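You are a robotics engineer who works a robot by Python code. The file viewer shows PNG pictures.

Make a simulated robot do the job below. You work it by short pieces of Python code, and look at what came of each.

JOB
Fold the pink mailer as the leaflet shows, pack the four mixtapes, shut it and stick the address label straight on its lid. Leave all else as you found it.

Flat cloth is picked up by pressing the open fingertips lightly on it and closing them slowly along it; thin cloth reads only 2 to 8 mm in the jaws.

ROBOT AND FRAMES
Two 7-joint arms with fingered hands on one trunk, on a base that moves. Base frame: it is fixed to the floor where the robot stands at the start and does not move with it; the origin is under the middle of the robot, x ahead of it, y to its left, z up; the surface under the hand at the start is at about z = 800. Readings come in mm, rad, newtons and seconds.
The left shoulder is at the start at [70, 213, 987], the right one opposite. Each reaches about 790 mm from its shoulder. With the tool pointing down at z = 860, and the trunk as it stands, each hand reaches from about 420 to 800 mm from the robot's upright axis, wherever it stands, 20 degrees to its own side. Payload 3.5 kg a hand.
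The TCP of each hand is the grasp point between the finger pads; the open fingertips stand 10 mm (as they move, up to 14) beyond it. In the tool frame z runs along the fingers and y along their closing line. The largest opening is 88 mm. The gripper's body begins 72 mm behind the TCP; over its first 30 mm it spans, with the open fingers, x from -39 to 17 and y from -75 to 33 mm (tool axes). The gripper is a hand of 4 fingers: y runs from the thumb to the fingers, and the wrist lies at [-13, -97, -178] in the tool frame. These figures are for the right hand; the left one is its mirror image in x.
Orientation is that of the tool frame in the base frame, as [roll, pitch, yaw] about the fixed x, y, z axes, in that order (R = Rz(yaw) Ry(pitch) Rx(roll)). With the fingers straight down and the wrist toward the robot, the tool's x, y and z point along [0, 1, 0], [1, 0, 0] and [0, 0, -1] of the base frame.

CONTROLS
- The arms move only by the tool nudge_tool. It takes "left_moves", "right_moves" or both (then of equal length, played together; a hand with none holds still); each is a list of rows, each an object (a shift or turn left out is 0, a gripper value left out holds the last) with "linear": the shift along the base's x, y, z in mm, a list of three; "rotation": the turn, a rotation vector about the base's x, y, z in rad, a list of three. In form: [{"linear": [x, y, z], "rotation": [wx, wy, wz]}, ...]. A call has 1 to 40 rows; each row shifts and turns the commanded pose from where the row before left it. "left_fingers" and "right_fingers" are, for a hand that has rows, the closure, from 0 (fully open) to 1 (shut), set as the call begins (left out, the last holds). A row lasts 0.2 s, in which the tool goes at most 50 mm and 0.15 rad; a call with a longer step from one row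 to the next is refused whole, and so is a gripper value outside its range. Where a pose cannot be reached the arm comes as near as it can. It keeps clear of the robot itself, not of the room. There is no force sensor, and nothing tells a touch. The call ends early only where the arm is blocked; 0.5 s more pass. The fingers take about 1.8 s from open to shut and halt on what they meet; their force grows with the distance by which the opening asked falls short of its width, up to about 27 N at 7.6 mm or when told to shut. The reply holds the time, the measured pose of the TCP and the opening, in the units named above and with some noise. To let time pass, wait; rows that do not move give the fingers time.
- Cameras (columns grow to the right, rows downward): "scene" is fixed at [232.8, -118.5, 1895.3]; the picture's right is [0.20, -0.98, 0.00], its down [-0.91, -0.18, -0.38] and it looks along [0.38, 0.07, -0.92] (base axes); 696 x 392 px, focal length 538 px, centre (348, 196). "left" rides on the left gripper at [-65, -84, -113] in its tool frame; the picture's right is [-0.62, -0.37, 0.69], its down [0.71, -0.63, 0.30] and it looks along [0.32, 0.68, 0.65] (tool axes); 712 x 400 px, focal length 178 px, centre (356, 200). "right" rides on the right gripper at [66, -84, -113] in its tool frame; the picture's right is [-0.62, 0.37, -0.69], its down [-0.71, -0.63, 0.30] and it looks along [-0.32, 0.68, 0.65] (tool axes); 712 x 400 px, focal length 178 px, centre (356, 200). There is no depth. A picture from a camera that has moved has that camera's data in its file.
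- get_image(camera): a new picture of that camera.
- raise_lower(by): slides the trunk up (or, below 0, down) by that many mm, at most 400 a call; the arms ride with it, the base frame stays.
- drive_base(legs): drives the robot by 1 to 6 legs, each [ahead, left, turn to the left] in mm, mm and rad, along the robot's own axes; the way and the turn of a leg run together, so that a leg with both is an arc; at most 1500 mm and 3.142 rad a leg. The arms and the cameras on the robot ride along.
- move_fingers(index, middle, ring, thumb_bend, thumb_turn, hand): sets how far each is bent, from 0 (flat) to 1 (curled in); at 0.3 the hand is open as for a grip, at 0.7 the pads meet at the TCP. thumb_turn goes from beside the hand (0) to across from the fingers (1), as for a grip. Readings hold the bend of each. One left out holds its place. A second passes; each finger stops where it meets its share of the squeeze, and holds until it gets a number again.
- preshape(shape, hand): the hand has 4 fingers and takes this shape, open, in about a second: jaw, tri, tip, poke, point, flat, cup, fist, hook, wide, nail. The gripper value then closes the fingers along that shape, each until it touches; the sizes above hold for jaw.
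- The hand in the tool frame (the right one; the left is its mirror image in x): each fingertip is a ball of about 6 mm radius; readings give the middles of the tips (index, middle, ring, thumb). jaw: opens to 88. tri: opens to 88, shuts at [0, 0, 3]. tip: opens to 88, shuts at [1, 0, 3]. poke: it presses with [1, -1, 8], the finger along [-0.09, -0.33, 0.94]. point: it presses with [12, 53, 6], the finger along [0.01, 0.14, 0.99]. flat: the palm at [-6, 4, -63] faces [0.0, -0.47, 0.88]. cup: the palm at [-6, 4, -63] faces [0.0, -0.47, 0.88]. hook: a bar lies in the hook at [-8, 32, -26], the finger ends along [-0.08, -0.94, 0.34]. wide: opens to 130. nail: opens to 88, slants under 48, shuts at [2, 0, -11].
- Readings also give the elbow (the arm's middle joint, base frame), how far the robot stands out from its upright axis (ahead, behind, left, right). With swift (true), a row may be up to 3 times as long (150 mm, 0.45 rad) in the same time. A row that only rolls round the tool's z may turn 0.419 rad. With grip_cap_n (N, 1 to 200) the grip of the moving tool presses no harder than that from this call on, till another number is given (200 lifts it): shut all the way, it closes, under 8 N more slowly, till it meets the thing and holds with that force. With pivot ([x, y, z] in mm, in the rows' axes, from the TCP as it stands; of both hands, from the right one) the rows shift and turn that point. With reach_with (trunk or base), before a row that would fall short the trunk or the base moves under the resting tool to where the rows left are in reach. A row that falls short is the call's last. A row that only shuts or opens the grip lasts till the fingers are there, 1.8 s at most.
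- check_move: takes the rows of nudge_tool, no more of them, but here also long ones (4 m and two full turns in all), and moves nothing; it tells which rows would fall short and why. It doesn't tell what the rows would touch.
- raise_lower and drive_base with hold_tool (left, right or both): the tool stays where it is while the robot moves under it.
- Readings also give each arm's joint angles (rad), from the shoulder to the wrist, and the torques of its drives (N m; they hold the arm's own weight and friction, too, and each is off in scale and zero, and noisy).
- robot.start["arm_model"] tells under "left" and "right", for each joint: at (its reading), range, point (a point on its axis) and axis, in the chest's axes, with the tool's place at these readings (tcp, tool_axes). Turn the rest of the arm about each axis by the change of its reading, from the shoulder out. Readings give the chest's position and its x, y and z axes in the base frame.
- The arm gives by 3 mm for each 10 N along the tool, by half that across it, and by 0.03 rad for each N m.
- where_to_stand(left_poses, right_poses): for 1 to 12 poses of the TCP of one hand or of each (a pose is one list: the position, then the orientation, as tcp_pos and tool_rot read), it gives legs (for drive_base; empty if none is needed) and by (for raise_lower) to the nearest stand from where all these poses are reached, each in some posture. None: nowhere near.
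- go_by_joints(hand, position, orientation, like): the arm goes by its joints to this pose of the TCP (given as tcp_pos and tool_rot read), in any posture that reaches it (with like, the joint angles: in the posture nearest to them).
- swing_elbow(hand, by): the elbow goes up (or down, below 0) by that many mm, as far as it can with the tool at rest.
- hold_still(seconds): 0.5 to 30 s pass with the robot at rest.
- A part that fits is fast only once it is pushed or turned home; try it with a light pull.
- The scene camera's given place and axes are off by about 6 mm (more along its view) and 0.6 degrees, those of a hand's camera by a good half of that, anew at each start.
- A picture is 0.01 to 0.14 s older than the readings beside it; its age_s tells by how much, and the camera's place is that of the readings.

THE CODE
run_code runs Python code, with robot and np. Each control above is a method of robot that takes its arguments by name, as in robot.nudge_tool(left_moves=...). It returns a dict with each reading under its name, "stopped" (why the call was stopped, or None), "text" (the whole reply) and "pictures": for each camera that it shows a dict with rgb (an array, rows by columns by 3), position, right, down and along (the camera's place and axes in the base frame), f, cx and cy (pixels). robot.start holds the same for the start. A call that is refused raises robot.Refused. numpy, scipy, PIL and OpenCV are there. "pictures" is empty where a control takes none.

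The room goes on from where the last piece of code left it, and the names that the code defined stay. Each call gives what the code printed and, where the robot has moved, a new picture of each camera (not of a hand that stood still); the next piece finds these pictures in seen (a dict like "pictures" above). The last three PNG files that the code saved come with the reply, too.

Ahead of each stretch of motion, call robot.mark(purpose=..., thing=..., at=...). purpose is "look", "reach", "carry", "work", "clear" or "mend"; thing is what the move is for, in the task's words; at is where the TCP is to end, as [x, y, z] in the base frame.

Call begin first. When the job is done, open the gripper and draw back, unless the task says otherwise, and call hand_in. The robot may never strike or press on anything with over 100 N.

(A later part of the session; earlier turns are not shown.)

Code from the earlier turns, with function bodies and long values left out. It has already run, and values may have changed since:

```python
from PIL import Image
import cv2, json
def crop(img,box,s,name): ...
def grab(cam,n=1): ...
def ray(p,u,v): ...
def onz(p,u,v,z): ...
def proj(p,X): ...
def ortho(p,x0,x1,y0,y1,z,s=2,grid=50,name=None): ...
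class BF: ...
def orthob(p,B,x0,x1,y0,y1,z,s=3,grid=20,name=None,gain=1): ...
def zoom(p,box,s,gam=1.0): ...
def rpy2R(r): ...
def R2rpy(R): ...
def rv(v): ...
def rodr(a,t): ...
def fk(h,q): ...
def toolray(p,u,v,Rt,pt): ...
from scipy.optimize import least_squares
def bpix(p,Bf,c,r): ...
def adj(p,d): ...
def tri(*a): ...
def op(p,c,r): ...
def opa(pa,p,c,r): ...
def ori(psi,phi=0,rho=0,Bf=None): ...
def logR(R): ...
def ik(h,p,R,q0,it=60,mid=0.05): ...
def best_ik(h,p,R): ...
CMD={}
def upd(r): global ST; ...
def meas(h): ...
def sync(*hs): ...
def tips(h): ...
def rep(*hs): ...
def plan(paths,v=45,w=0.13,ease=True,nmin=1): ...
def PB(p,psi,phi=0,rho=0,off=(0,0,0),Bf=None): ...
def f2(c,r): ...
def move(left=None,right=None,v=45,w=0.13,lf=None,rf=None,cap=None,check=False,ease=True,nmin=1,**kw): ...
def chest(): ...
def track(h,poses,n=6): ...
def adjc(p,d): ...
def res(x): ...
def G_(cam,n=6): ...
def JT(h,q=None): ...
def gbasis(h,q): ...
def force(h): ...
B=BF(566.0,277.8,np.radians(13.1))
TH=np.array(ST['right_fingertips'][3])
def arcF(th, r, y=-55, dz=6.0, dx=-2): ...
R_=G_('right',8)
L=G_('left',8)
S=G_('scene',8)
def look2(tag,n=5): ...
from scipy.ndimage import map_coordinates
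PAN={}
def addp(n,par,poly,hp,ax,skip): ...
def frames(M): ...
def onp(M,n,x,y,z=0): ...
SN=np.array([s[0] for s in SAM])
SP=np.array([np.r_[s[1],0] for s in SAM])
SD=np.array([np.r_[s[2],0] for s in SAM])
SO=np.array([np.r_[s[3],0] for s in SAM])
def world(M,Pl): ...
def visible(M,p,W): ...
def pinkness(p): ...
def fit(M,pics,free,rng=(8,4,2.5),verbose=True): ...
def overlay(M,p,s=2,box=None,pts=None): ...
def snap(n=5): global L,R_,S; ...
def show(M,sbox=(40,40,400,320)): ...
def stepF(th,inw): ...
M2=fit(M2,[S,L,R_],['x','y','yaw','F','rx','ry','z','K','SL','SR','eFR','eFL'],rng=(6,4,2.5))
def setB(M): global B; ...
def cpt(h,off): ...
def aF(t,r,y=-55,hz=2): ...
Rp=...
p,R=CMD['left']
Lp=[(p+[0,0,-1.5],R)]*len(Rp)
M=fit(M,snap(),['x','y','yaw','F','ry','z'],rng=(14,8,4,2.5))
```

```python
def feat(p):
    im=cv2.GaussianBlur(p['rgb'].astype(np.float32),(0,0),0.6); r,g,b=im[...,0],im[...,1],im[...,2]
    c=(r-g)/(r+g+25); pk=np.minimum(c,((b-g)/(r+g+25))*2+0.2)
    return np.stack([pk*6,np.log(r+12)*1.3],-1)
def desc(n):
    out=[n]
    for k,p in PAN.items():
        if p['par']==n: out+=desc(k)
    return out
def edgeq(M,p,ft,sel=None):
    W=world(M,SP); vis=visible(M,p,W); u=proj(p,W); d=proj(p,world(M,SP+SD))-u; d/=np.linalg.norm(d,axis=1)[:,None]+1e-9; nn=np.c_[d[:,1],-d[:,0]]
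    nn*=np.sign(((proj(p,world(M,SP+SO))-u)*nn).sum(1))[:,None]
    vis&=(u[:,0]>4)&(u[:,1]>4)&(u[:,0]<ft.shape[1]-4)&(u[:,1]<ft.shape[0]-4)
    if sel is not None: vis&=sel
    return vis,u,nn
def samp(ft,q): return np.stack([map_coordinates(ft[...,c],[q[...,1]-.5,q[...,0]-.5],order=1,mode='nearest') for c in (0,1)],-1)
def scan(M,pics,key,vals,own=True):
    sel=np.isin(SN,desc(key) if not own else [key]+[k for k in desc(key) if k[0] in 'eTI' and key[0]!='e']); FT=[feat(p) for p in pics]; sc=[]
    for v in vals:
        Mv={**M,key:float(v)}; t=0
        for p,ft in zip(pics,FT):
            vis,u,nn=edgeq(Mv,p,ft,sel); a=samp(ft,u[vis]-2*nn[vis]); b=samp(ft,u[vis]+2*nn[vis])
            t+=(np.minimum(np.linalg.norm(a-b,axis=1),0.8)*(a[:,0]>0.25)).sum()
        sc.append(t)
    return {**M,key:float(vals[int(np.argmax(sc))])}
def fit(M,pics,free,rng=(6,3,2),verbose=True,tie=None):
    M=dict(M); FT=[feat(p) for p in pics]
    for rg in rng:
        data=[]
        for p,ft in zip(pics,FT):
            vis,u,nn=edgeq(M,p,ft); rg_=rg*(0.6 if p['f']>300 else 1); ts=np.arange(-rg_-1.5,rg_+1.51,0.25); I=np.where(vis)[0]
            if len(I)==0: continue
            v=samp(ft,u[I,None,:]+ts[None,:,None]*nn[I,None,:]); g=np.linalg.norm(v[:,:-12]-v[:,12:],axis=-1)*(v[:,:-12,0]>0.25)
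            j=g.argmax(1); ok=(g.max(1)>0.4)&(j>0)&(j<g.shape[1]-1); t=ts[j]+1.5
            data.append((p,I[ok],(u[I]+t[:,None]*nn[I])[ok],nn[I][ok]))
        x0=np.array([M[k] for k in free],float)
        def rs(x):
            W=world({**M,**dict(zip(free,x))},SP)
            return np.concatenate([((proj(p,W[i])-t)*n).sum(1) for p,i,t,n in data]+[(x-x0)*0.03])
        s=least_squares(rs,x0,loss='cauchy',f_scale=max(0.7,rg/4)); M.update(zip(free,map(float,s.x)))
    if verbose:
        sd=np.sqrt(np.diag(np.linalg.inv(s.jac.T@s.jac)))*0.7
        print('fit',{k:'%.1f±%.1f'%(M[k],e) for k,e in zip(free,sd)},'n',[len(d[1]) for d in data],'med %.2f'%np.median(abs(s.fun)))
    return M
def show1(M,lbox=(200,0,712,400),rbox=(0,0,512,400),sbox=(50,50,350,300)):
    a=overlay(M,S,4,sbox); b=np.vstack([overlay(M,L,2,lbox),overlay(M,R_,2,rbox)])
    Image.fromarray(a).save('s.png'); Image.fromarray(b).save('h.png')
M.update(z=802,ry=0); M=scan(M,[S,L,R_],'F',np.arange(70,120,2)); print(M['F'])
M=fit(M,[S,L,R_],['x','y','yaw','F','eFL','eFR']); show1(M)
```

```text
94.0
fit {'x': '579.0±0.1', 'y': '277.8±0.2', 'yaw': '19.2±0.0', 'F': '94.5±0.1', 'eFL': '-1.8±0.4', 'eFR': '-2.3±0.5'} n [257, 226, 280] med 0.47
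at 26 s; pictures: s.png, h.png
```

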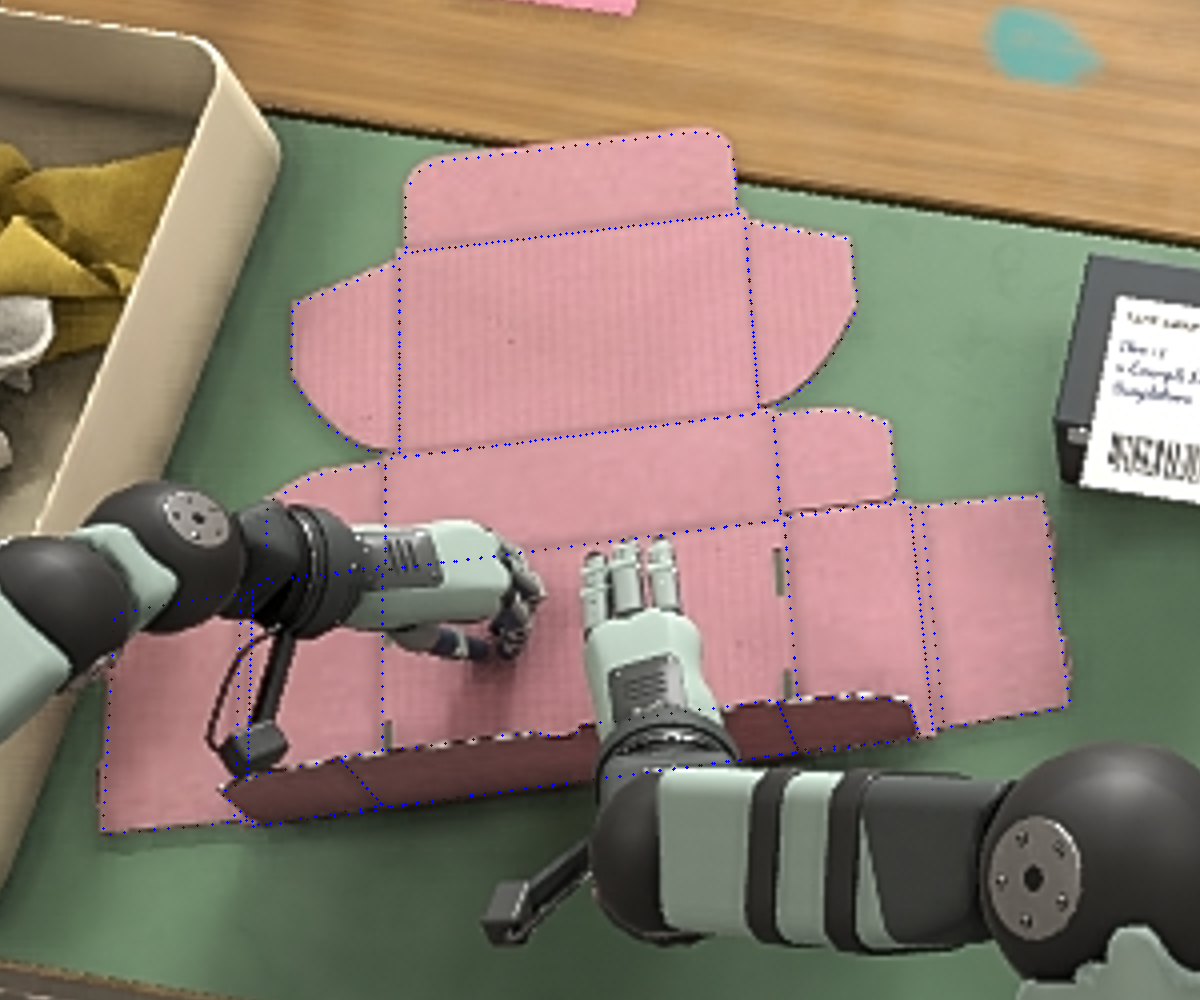

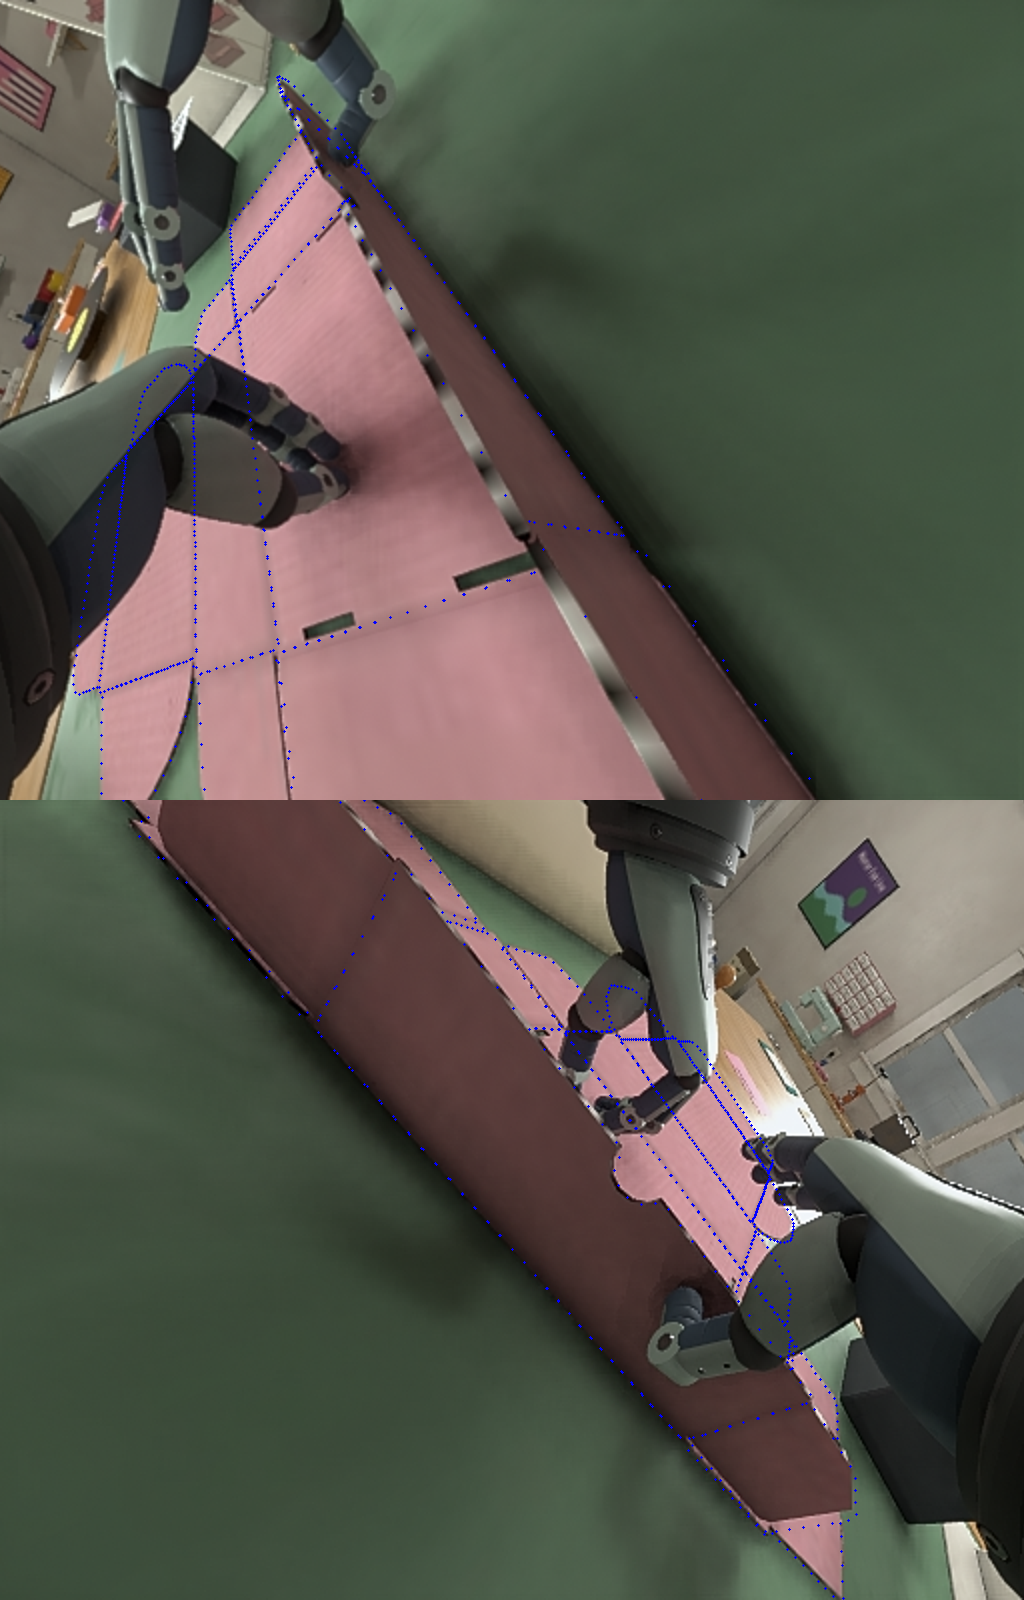

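```python
setB(M); print(cpt('right',TH),B.l(tips('right')[3]),B.l(tips('left')).round())
move(right=[PB((-56,-42,60),4,15,off=TH),PB((-44,-34,60),0,15,off=TH)],v=6)
rep('right')
M['F']=112; M=fit(M,snap(),['x','y','yaw'],rng=(8,4)); M=scan(M,[S,L,R_],'F',np.arange(90,130,2)); M=fit(M,[S,L,R_],['x','y','yaw','F']); setB(M); show1(M)
```

```text
[-66.7483093  -46.18833658  54.15999462] [-72.66294377 -45.89361448  57.10919148] [[10. 44. 10.]
 [24. 47. 11.]
 [37. 49. 13.]
 [12. 58. 12.]]
right tcp [-20.6 -33.4  56.7] err [-0.8  2.1  1.7] rot [ 0.     0.    -0.001] gap 83.7 bend [0.09, 0.12, 0.12, 0.38, 1.0]
   tips [[46.0, -25.8, 86.2], [50.7, -41.8, 81.4], [45.4, -59.9, 85.0], [-48.2, -33.5, 60.5]] 
   tool [[7.7, 71.9, -11.3], [-8.3, 75.2, -5.4], [-26.4, 71.1, -10.3], [-0.1, -25.7, -10.8]] 
   q [1.866, 0.005, 1.0, 1.606, 0.904, 0.628, -0.105] tq [15.26, 0.87, 5.12, -2.94, -0.35, 0.99, 0.09]
fit {'x': '580.9±0.1', 'y': '278.3±0.1', 'yaw': '19.8±0.0'} n [349, 235, 308] med 0.87
fit {'x': '580.7±0.1', 'y': '278.7±0.2', 'yaw': '19.7±0.0', 'F': '116.1±0.2'} n [227, 207, 276] med 0.55
at 28 s; pictures: scene, right, s.png, h.png
```

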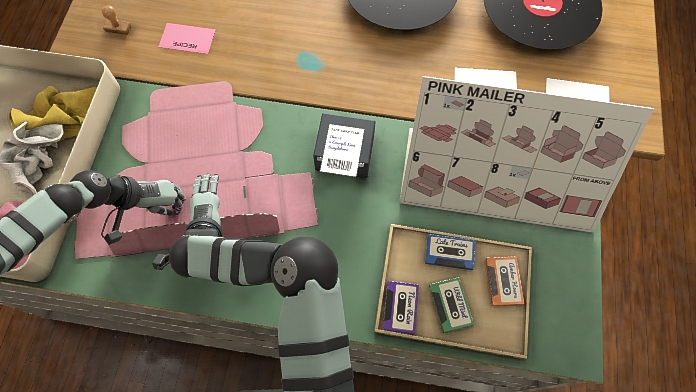

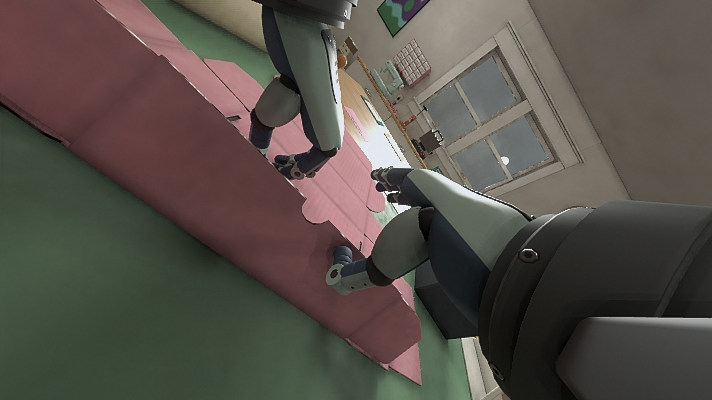

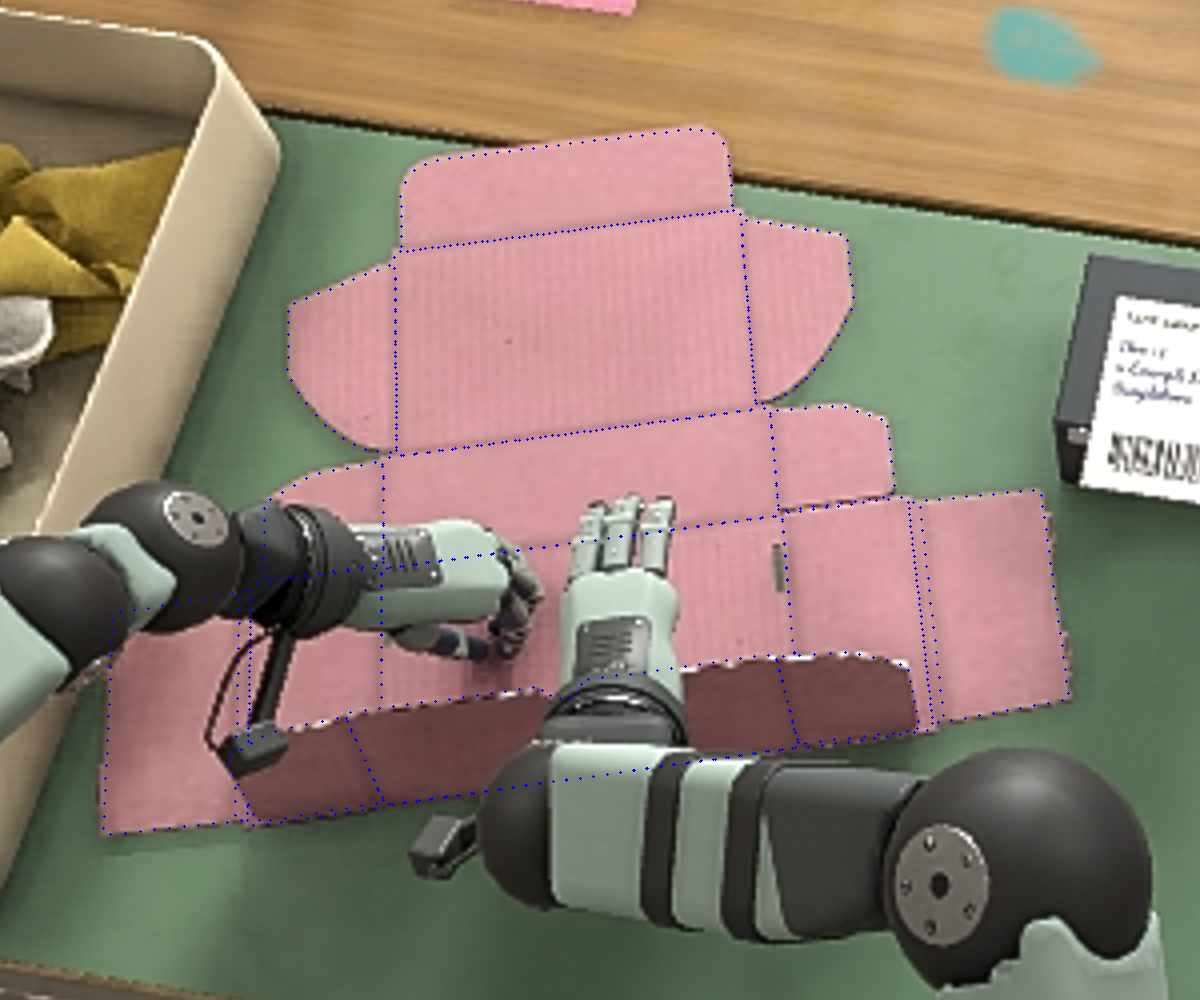

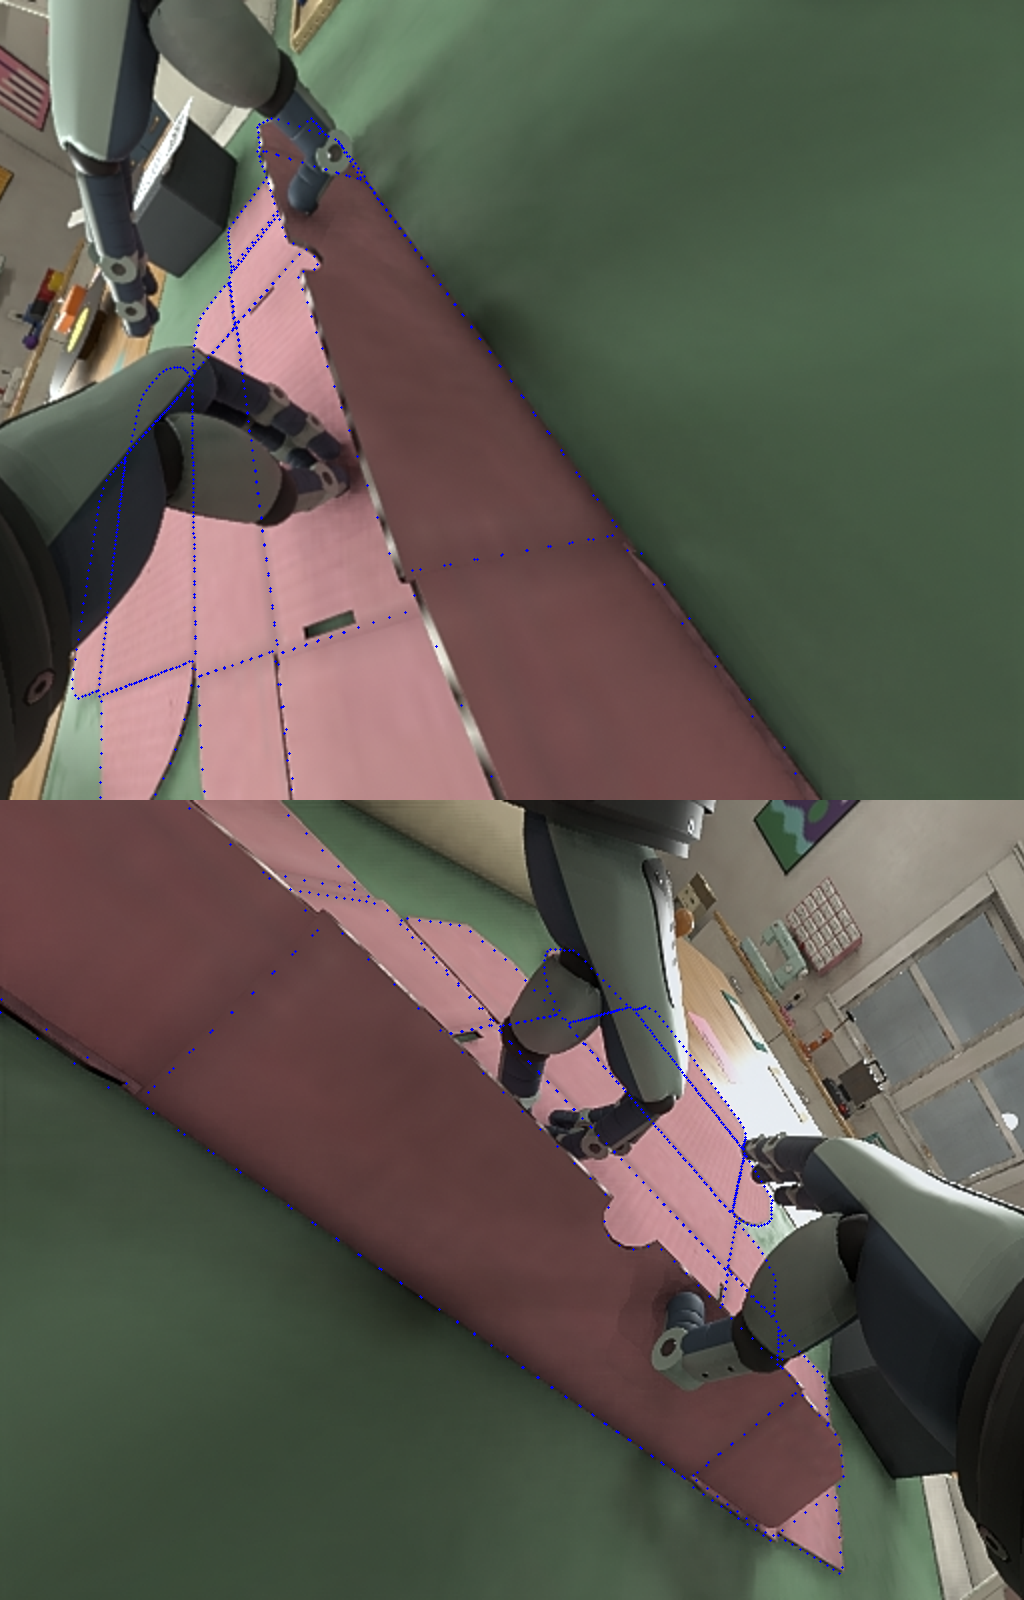

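```python
robot.mark(purpose='clear',thing='pink mailer: front wall',at=B.w([-72,-34,58]).tolist())
move(right=[PB((-96,-36,61),2,15,off=TH)],v=16)
rep()
snap(); M=scan(M,[S,L,R_],'F',np.arange(50,118,2)); M=fit(M,[S,L,R_],['x','y','yaw','F']); setB(M); show1(M)
```

```text
left tcp [12.1 51.5 13.1] err [ 5.6 -0.6  5.6] rot [-0.004 -0.006  0.001] gap 3.2 bend [0.69, 0.69, 0.69, 0.69, 1.0]
   tips [[8.9, 44.3, 9.6], [23.1, 46.9, 10.4], [36.0, 49.2, 12.7], [10.9, 58.1, 11.3]] 
   tool [[-4.8, 6.2, 3.5], [9.6, 7.0, 2.8], [22.7, 7.8, 0.6], [0.3, -6.8, 1.8]] 
   q [1.785, 0.436, 0.763, 1.225, 0.216, -0.539, -1.599] tq [7.59, -2.48, 0.2, 0.37, 0.96, -0.6, 0.07]
right tcp [-71.9 -34.4  56.4] err [-0.2  2.2  0.4] rot [ 0.004 -0.002 -0.001] gap 80.2 bend [0.09, 0.12, 0.12, 0.38, 1.0]
   tips [[-5.7, -24.6, 86.1], [-0.5, -40.4, 81.2], [-5.1, -58.7, 84.8], [-97.5, -34.6, 61.4]] 
   tool [[7.7, 71.9, -11.3], [-8.3, 75.2, -5.4], [-26.4, 71.1, -10.3], [0.7, -23.4, -11.5]] 
   q [1.902, 0.035, 1.011, 1.834, 0.998, 0.726, 0.047] tq [14.49, 1.01, 5.19, -1.97, 0.11, 0.59, 0.02]
fit {'x': '581.1±0.1', 'y': '278.3±0.1', 'yaw': '19.6±0.0', 'F': '71.5±0.1'} n [286, 235, 296] med 0.51
at 29 s; pictures: scene, right, s.png, h.png
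```

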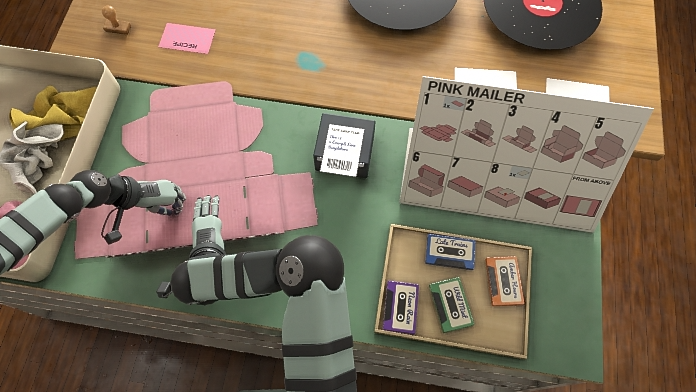

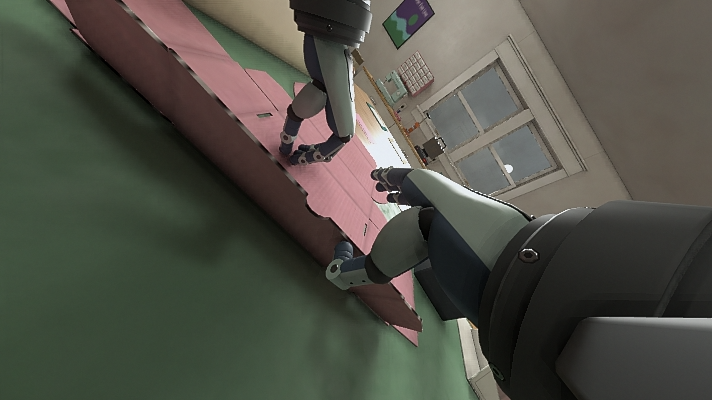

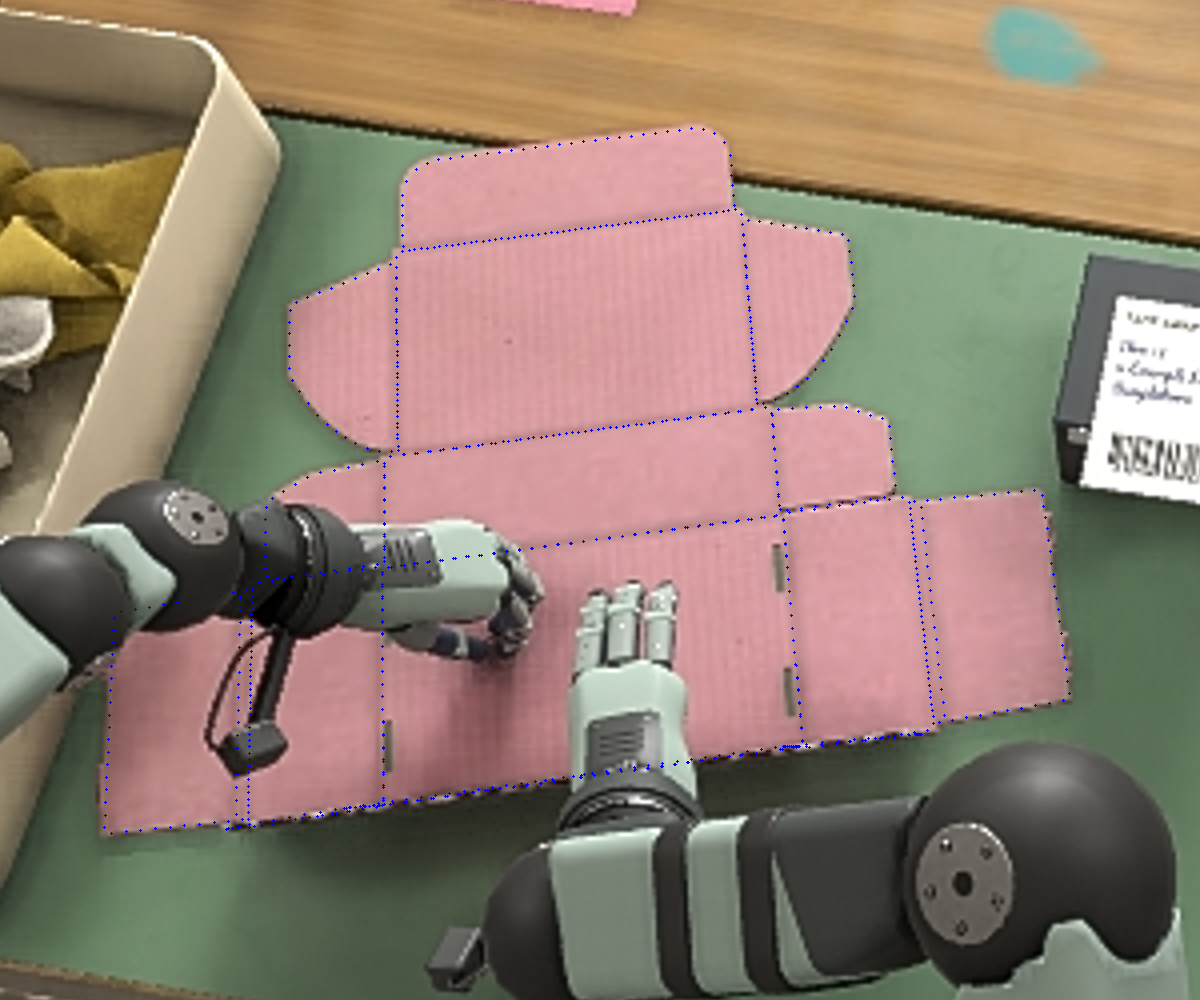

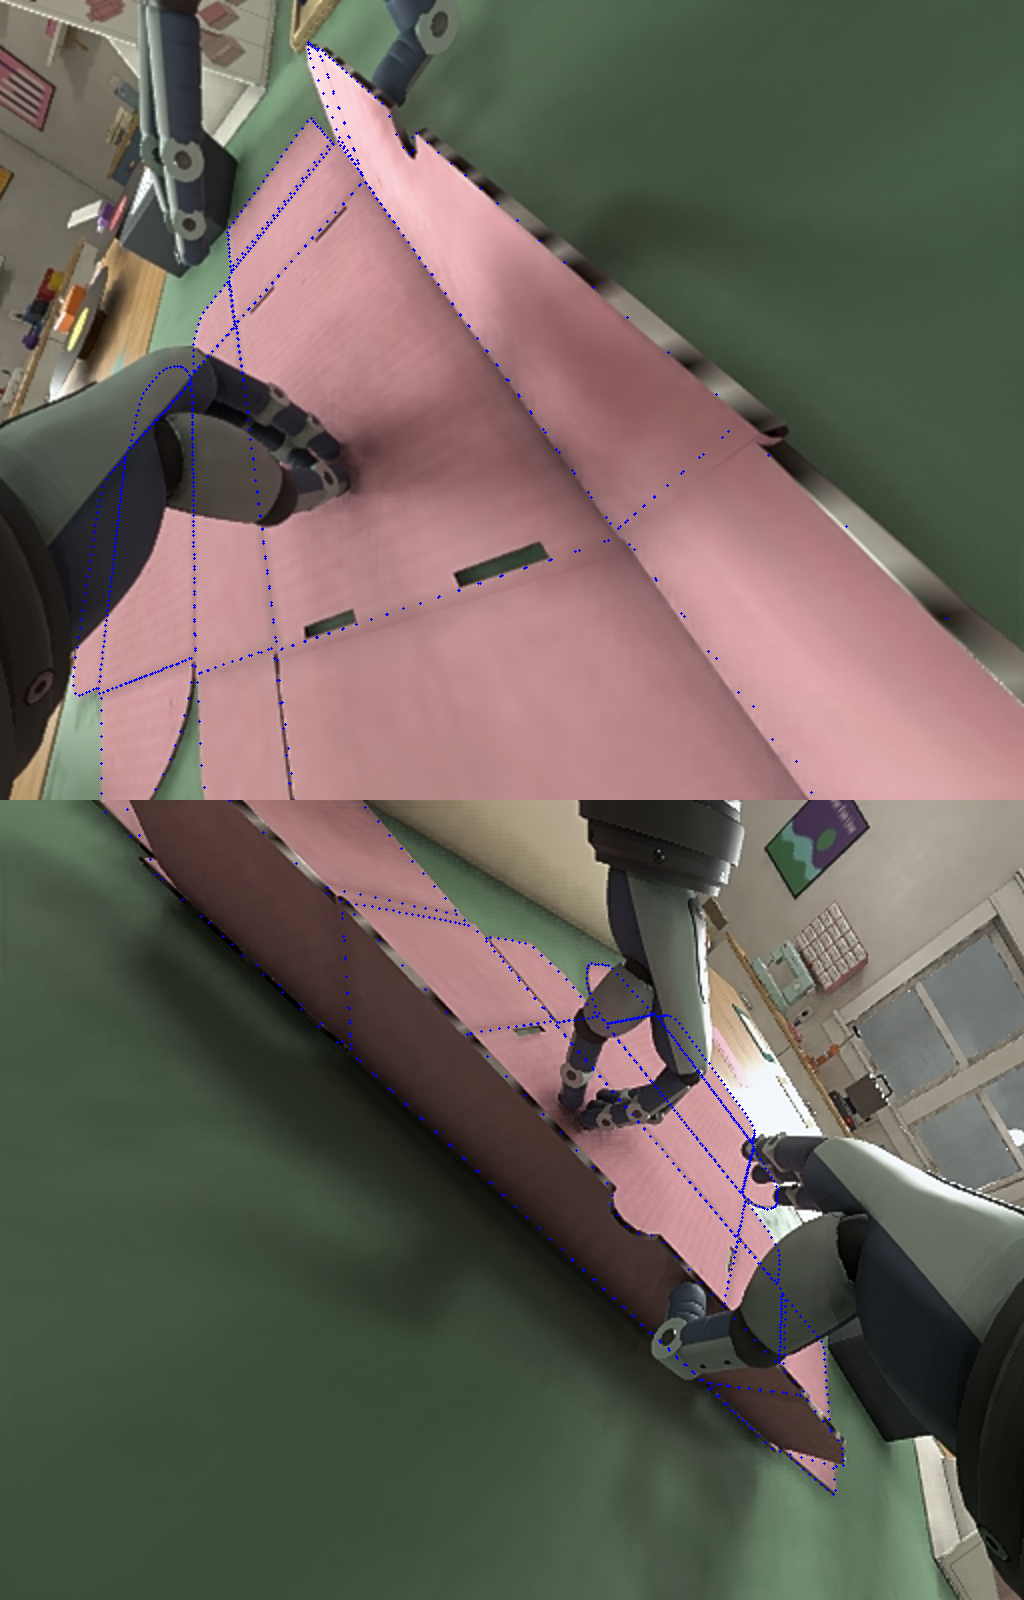

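```python
move(right=[PB((-112,-36,51),3,15,off=TH),PB((-122,-36,38),4,15,off=TH)],v=12)
rep('right')
snap(); M=scan(M,[S,L,R_],'F',np.arange(20,80,2)); M=fit(M,[S,L,R_],['x','y','yaw','F']); setB(M); show1(M)
```

```text
right tcp [-99.4 -35.3  33.1] err [-1.6  0.5  0.1] rot [-0.004 -0.    -0.005] gap 79.7 bend [0.09, 0.12, 0.12, 0.38, 1.0]
   tips [[-33.5, -23.2, 62.6], [-27.7, -38.9, 57.8], [-31.8, -57.3, 61.5], [-123.4, -35.6, 37.5]] 
   tool [[7.7, 71.9, -11.3], [-8.3, 75.2, -5.4], [-26.4, 71.1, -10.3], [1.3, -22.0, -10.5]] 
   q [1.868, 0.017, 0.977, 1.911, 1.016, 0.81, 0.108] tq [13.67, 1.54, 4.78, -1.23, 0.18, 0.49, 0.0]
fit {'x': '580.4±0.1', 'y': '279.3±0.1', 'yaw': '19.6±0.0', 'F': '57.2±0.1'} n [230, 225, 323] med 0.49
at 30 s; pictures: scene, right, s.png, h.png
```

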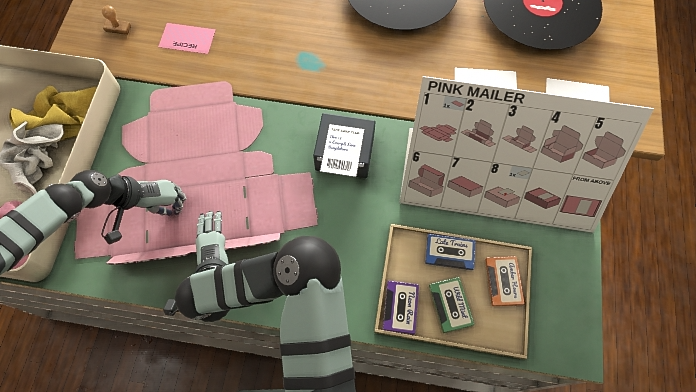

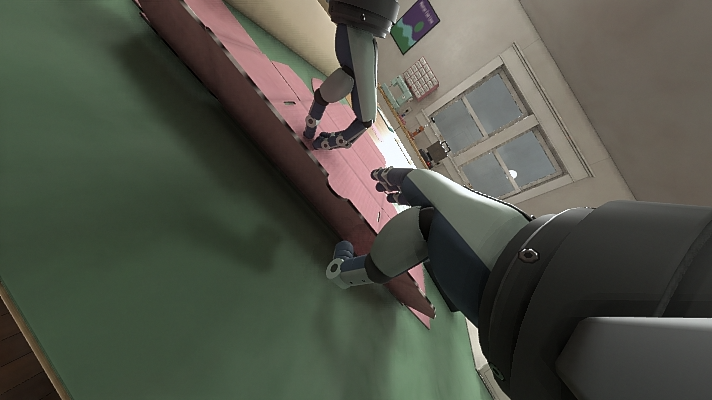

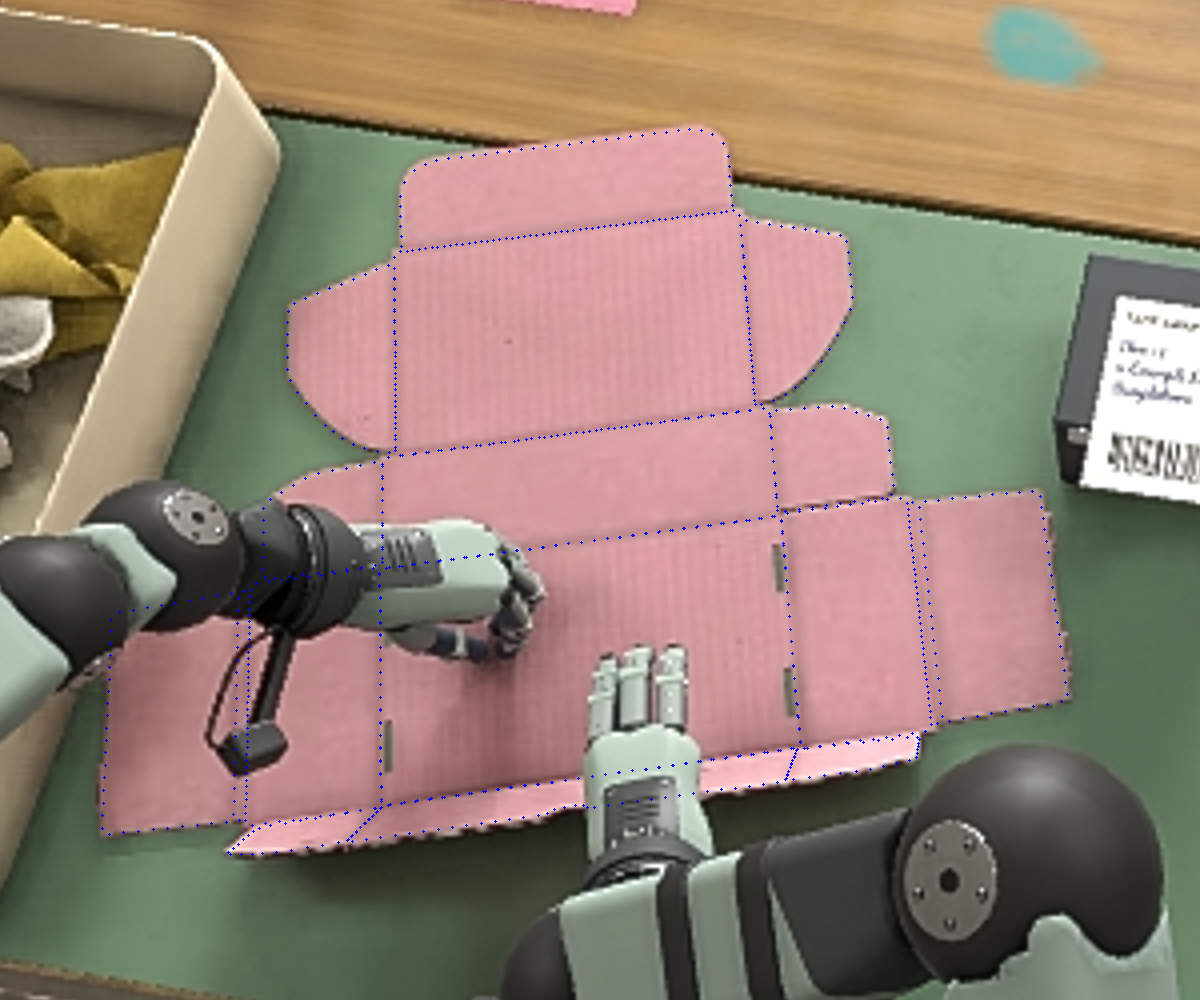

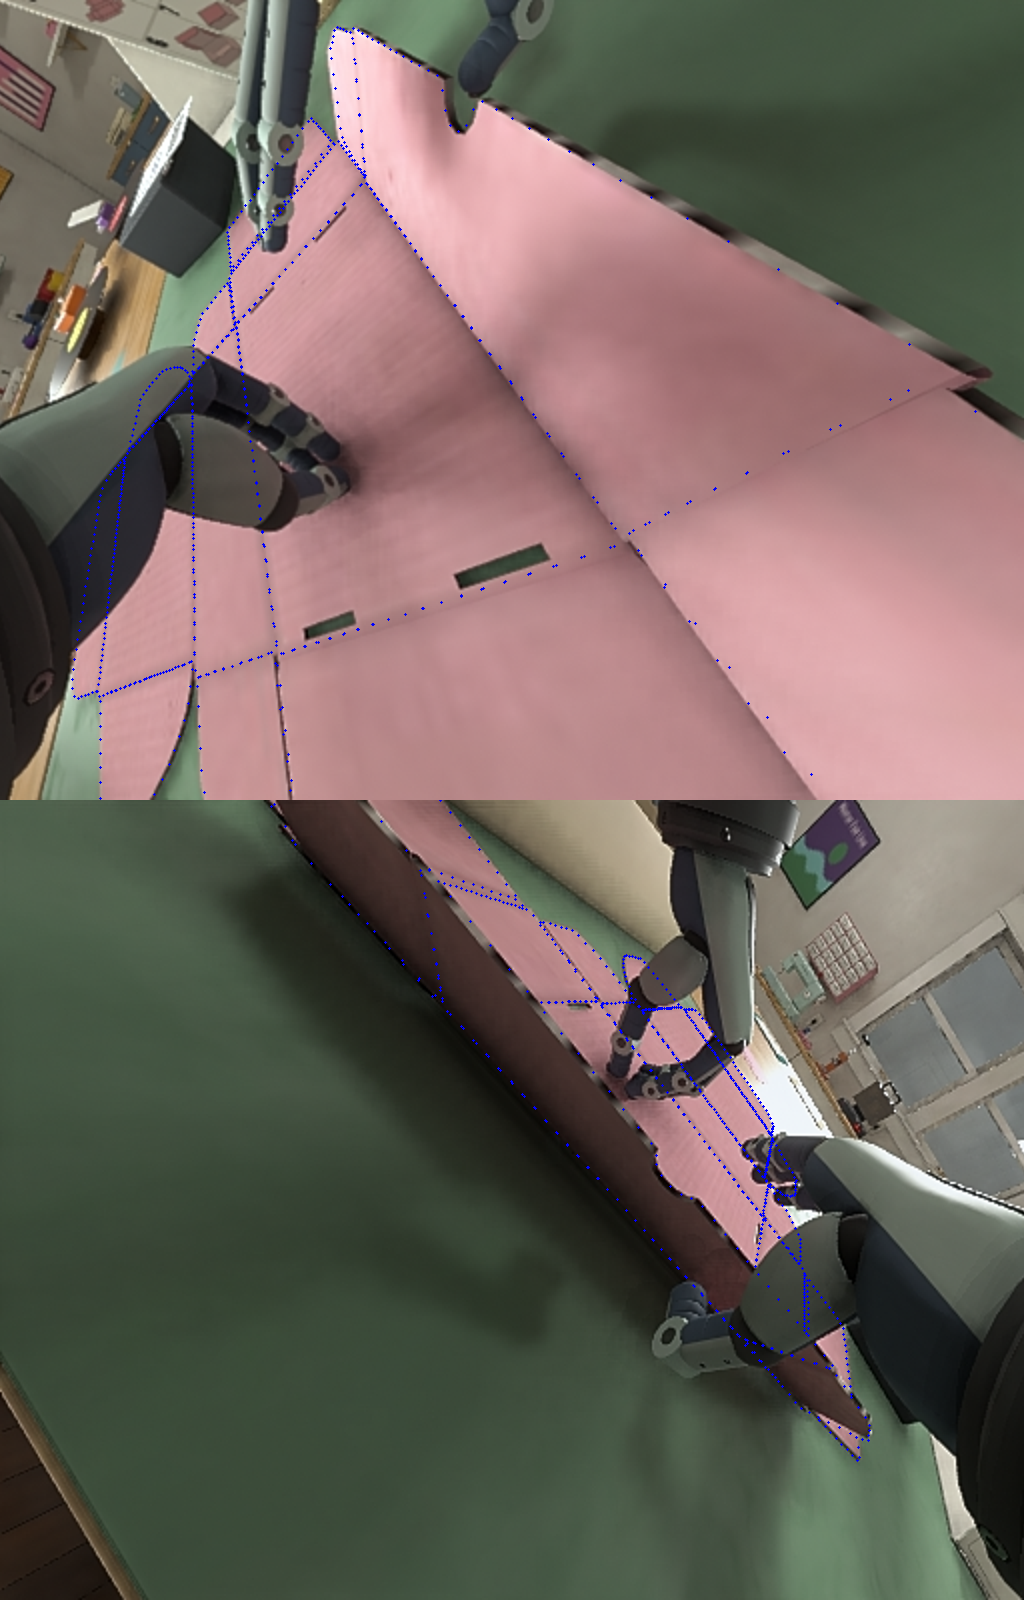

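```python
def aF2(t,r,y):  # thumb centre so that the wall's outer face lies at angle t, contact at radius r
    a=np.radians(t); d=np.array([-np.cos(a),np.sin(a)]); n=np.array([np.sin(a),np.cos(a)])
    s=max(7,np.array([6.9,-6.6])@n)+1-3.5; q=np.array([-68.5,1.5])+r*d-s*n
    return (q[0],y,q[1])
robot.mark(purpose='work',thing='pink mailer: crease the front wall',at=B.w([10,-35,35]).tolist())
Rp=[PB(aF2(t,r,-35),0,15,off=TH) for t,r in ((60,60),(80,59),(100,58),(120,57),(138,56),(155,55))]
Lp=[PB(p,-76,0) for p in ((34,52,11),(36,52,7.5),(36,52,7.5),(36,52,7.5),(36,52,7.5),(36,52,7.5))]
move(left=Lp,right=Rp,v=13)
rep()
snap(); M['F']=150; M=fit(M,[S,L,R_],['x','y','yaw'],rng=(8,4),verbose=False); M=scan(M,[S,L,R_],'F',np.arange(120,176,2)); M=fit(M,[S,L,R_],['x','y','yaw','F']); setB(M)
Image.fromarray(overlay(M,R_,2)).save('a.png')
robot.mark(purpose='clear',thing='pink mailer: front wall',at=B.w([-85,-35,50]).tolist())
move(right=[PB(aF2(t,r,-35),0,15,off=TH) for t,r in ((130,57),(105,58),(80,58),(56,58))],v=20)
rep('right')
snap(); M=scan(M,[S,L,R_],'F',np.arange(50,110,2)); M=fit(M,[S,L,R_],['x','y','yaw','F']); setB(M); show1(M)
```

```text
left tcp [38.  52.1 13.6] err [2.  0.1 6.1] rot [-0.003 -0.005  0.006] gap 3.2 bend [0.7, 0.69, 0.69, 0.69, 1.0]
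   tips [[34.9, 44.9, 10.1], [49.0, 47.7, 10.9], [61.9, 50.2, 13.1], [38.2, 59.1, 11.9]] 
   tool [[-4.8, 6.2, 3.5], [9.6, 7.0, 2.8], [22.7, 7.8, 0.6], [2.0, -6.7, 1.7]] 
   q [1.721, 0.361, 0.761, 1.011, 0.202, -0.656, -1.588] tq [9.68, -3.15, 1.28, -0.74, 0.13, -0.53, 0.07]
right tcp [ -1.  -33.3  33. ] err [-3.9  3.2  7.5] rot [-0.001  0.     0.005] gap 81.4 bend [0.09, 0.12, 0.12, 0.39, 1.0]
   tips [[65.5, -25.2, 62.5], [70.2, -41.2, 57.7], [65.1, -59.3, 61.4], [-26.9, -33.0, 39.1]] 
   tool [[7.7, 71.9, -11.3], [-8.3, 75.2, -5.4], [-26.4, 71.1, -10.3], [0.4, -23.4, -12.6]] 
   q [1.806, -0.035, 0.932, 1.461, 0.778, 0.59, -0.209] tq [9.43, 1.55, 1.1, -3.15, 0.04, -0.04, -0.12]
fit {'x': '591.3±0.1', 'y': '279.7±0.2', 'yaw': '21.9±0.0', 'F': '142.2±0.5'} n [207, 186, 149] med 0.54
right tcp [-80.9 -36.8  42.8] err [-0.4 -0.3  0.7] rot [-0.002  0.    -0.006] gap 79.7 bend [0.09, 0.12, 0.12, 0.38, 1.0]
   tips [[-14.3, -29.4, 72.3], [-9.7, -45.4, 67.5], [-15.0, -63.5, 71.2], [-104.7, -36.1, 47.7]] 
   tool [[7.7, 71.9, -11.3], [-8.3, 75.2, -5.4], [-26.4, 71.1, -10.3], [0.5, -21.7, -10.9]] 
   q [1.88, 0.044, 0.981, 1.822, 0.958, 0.745, 0.012] tq [13.47, 0.64, 4.65, -2.03, 0.05, 0.47, -0.02]
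fit {'x': '592.9±0.1', 'y': '280.8±0.1', 'yaw': '21.9±0.0', 'F': '72.3±0.1'} n [250, 213, 327] med 0.49
at 35 s; pictures: scene, right, left, a.png, s.png, h.png
```

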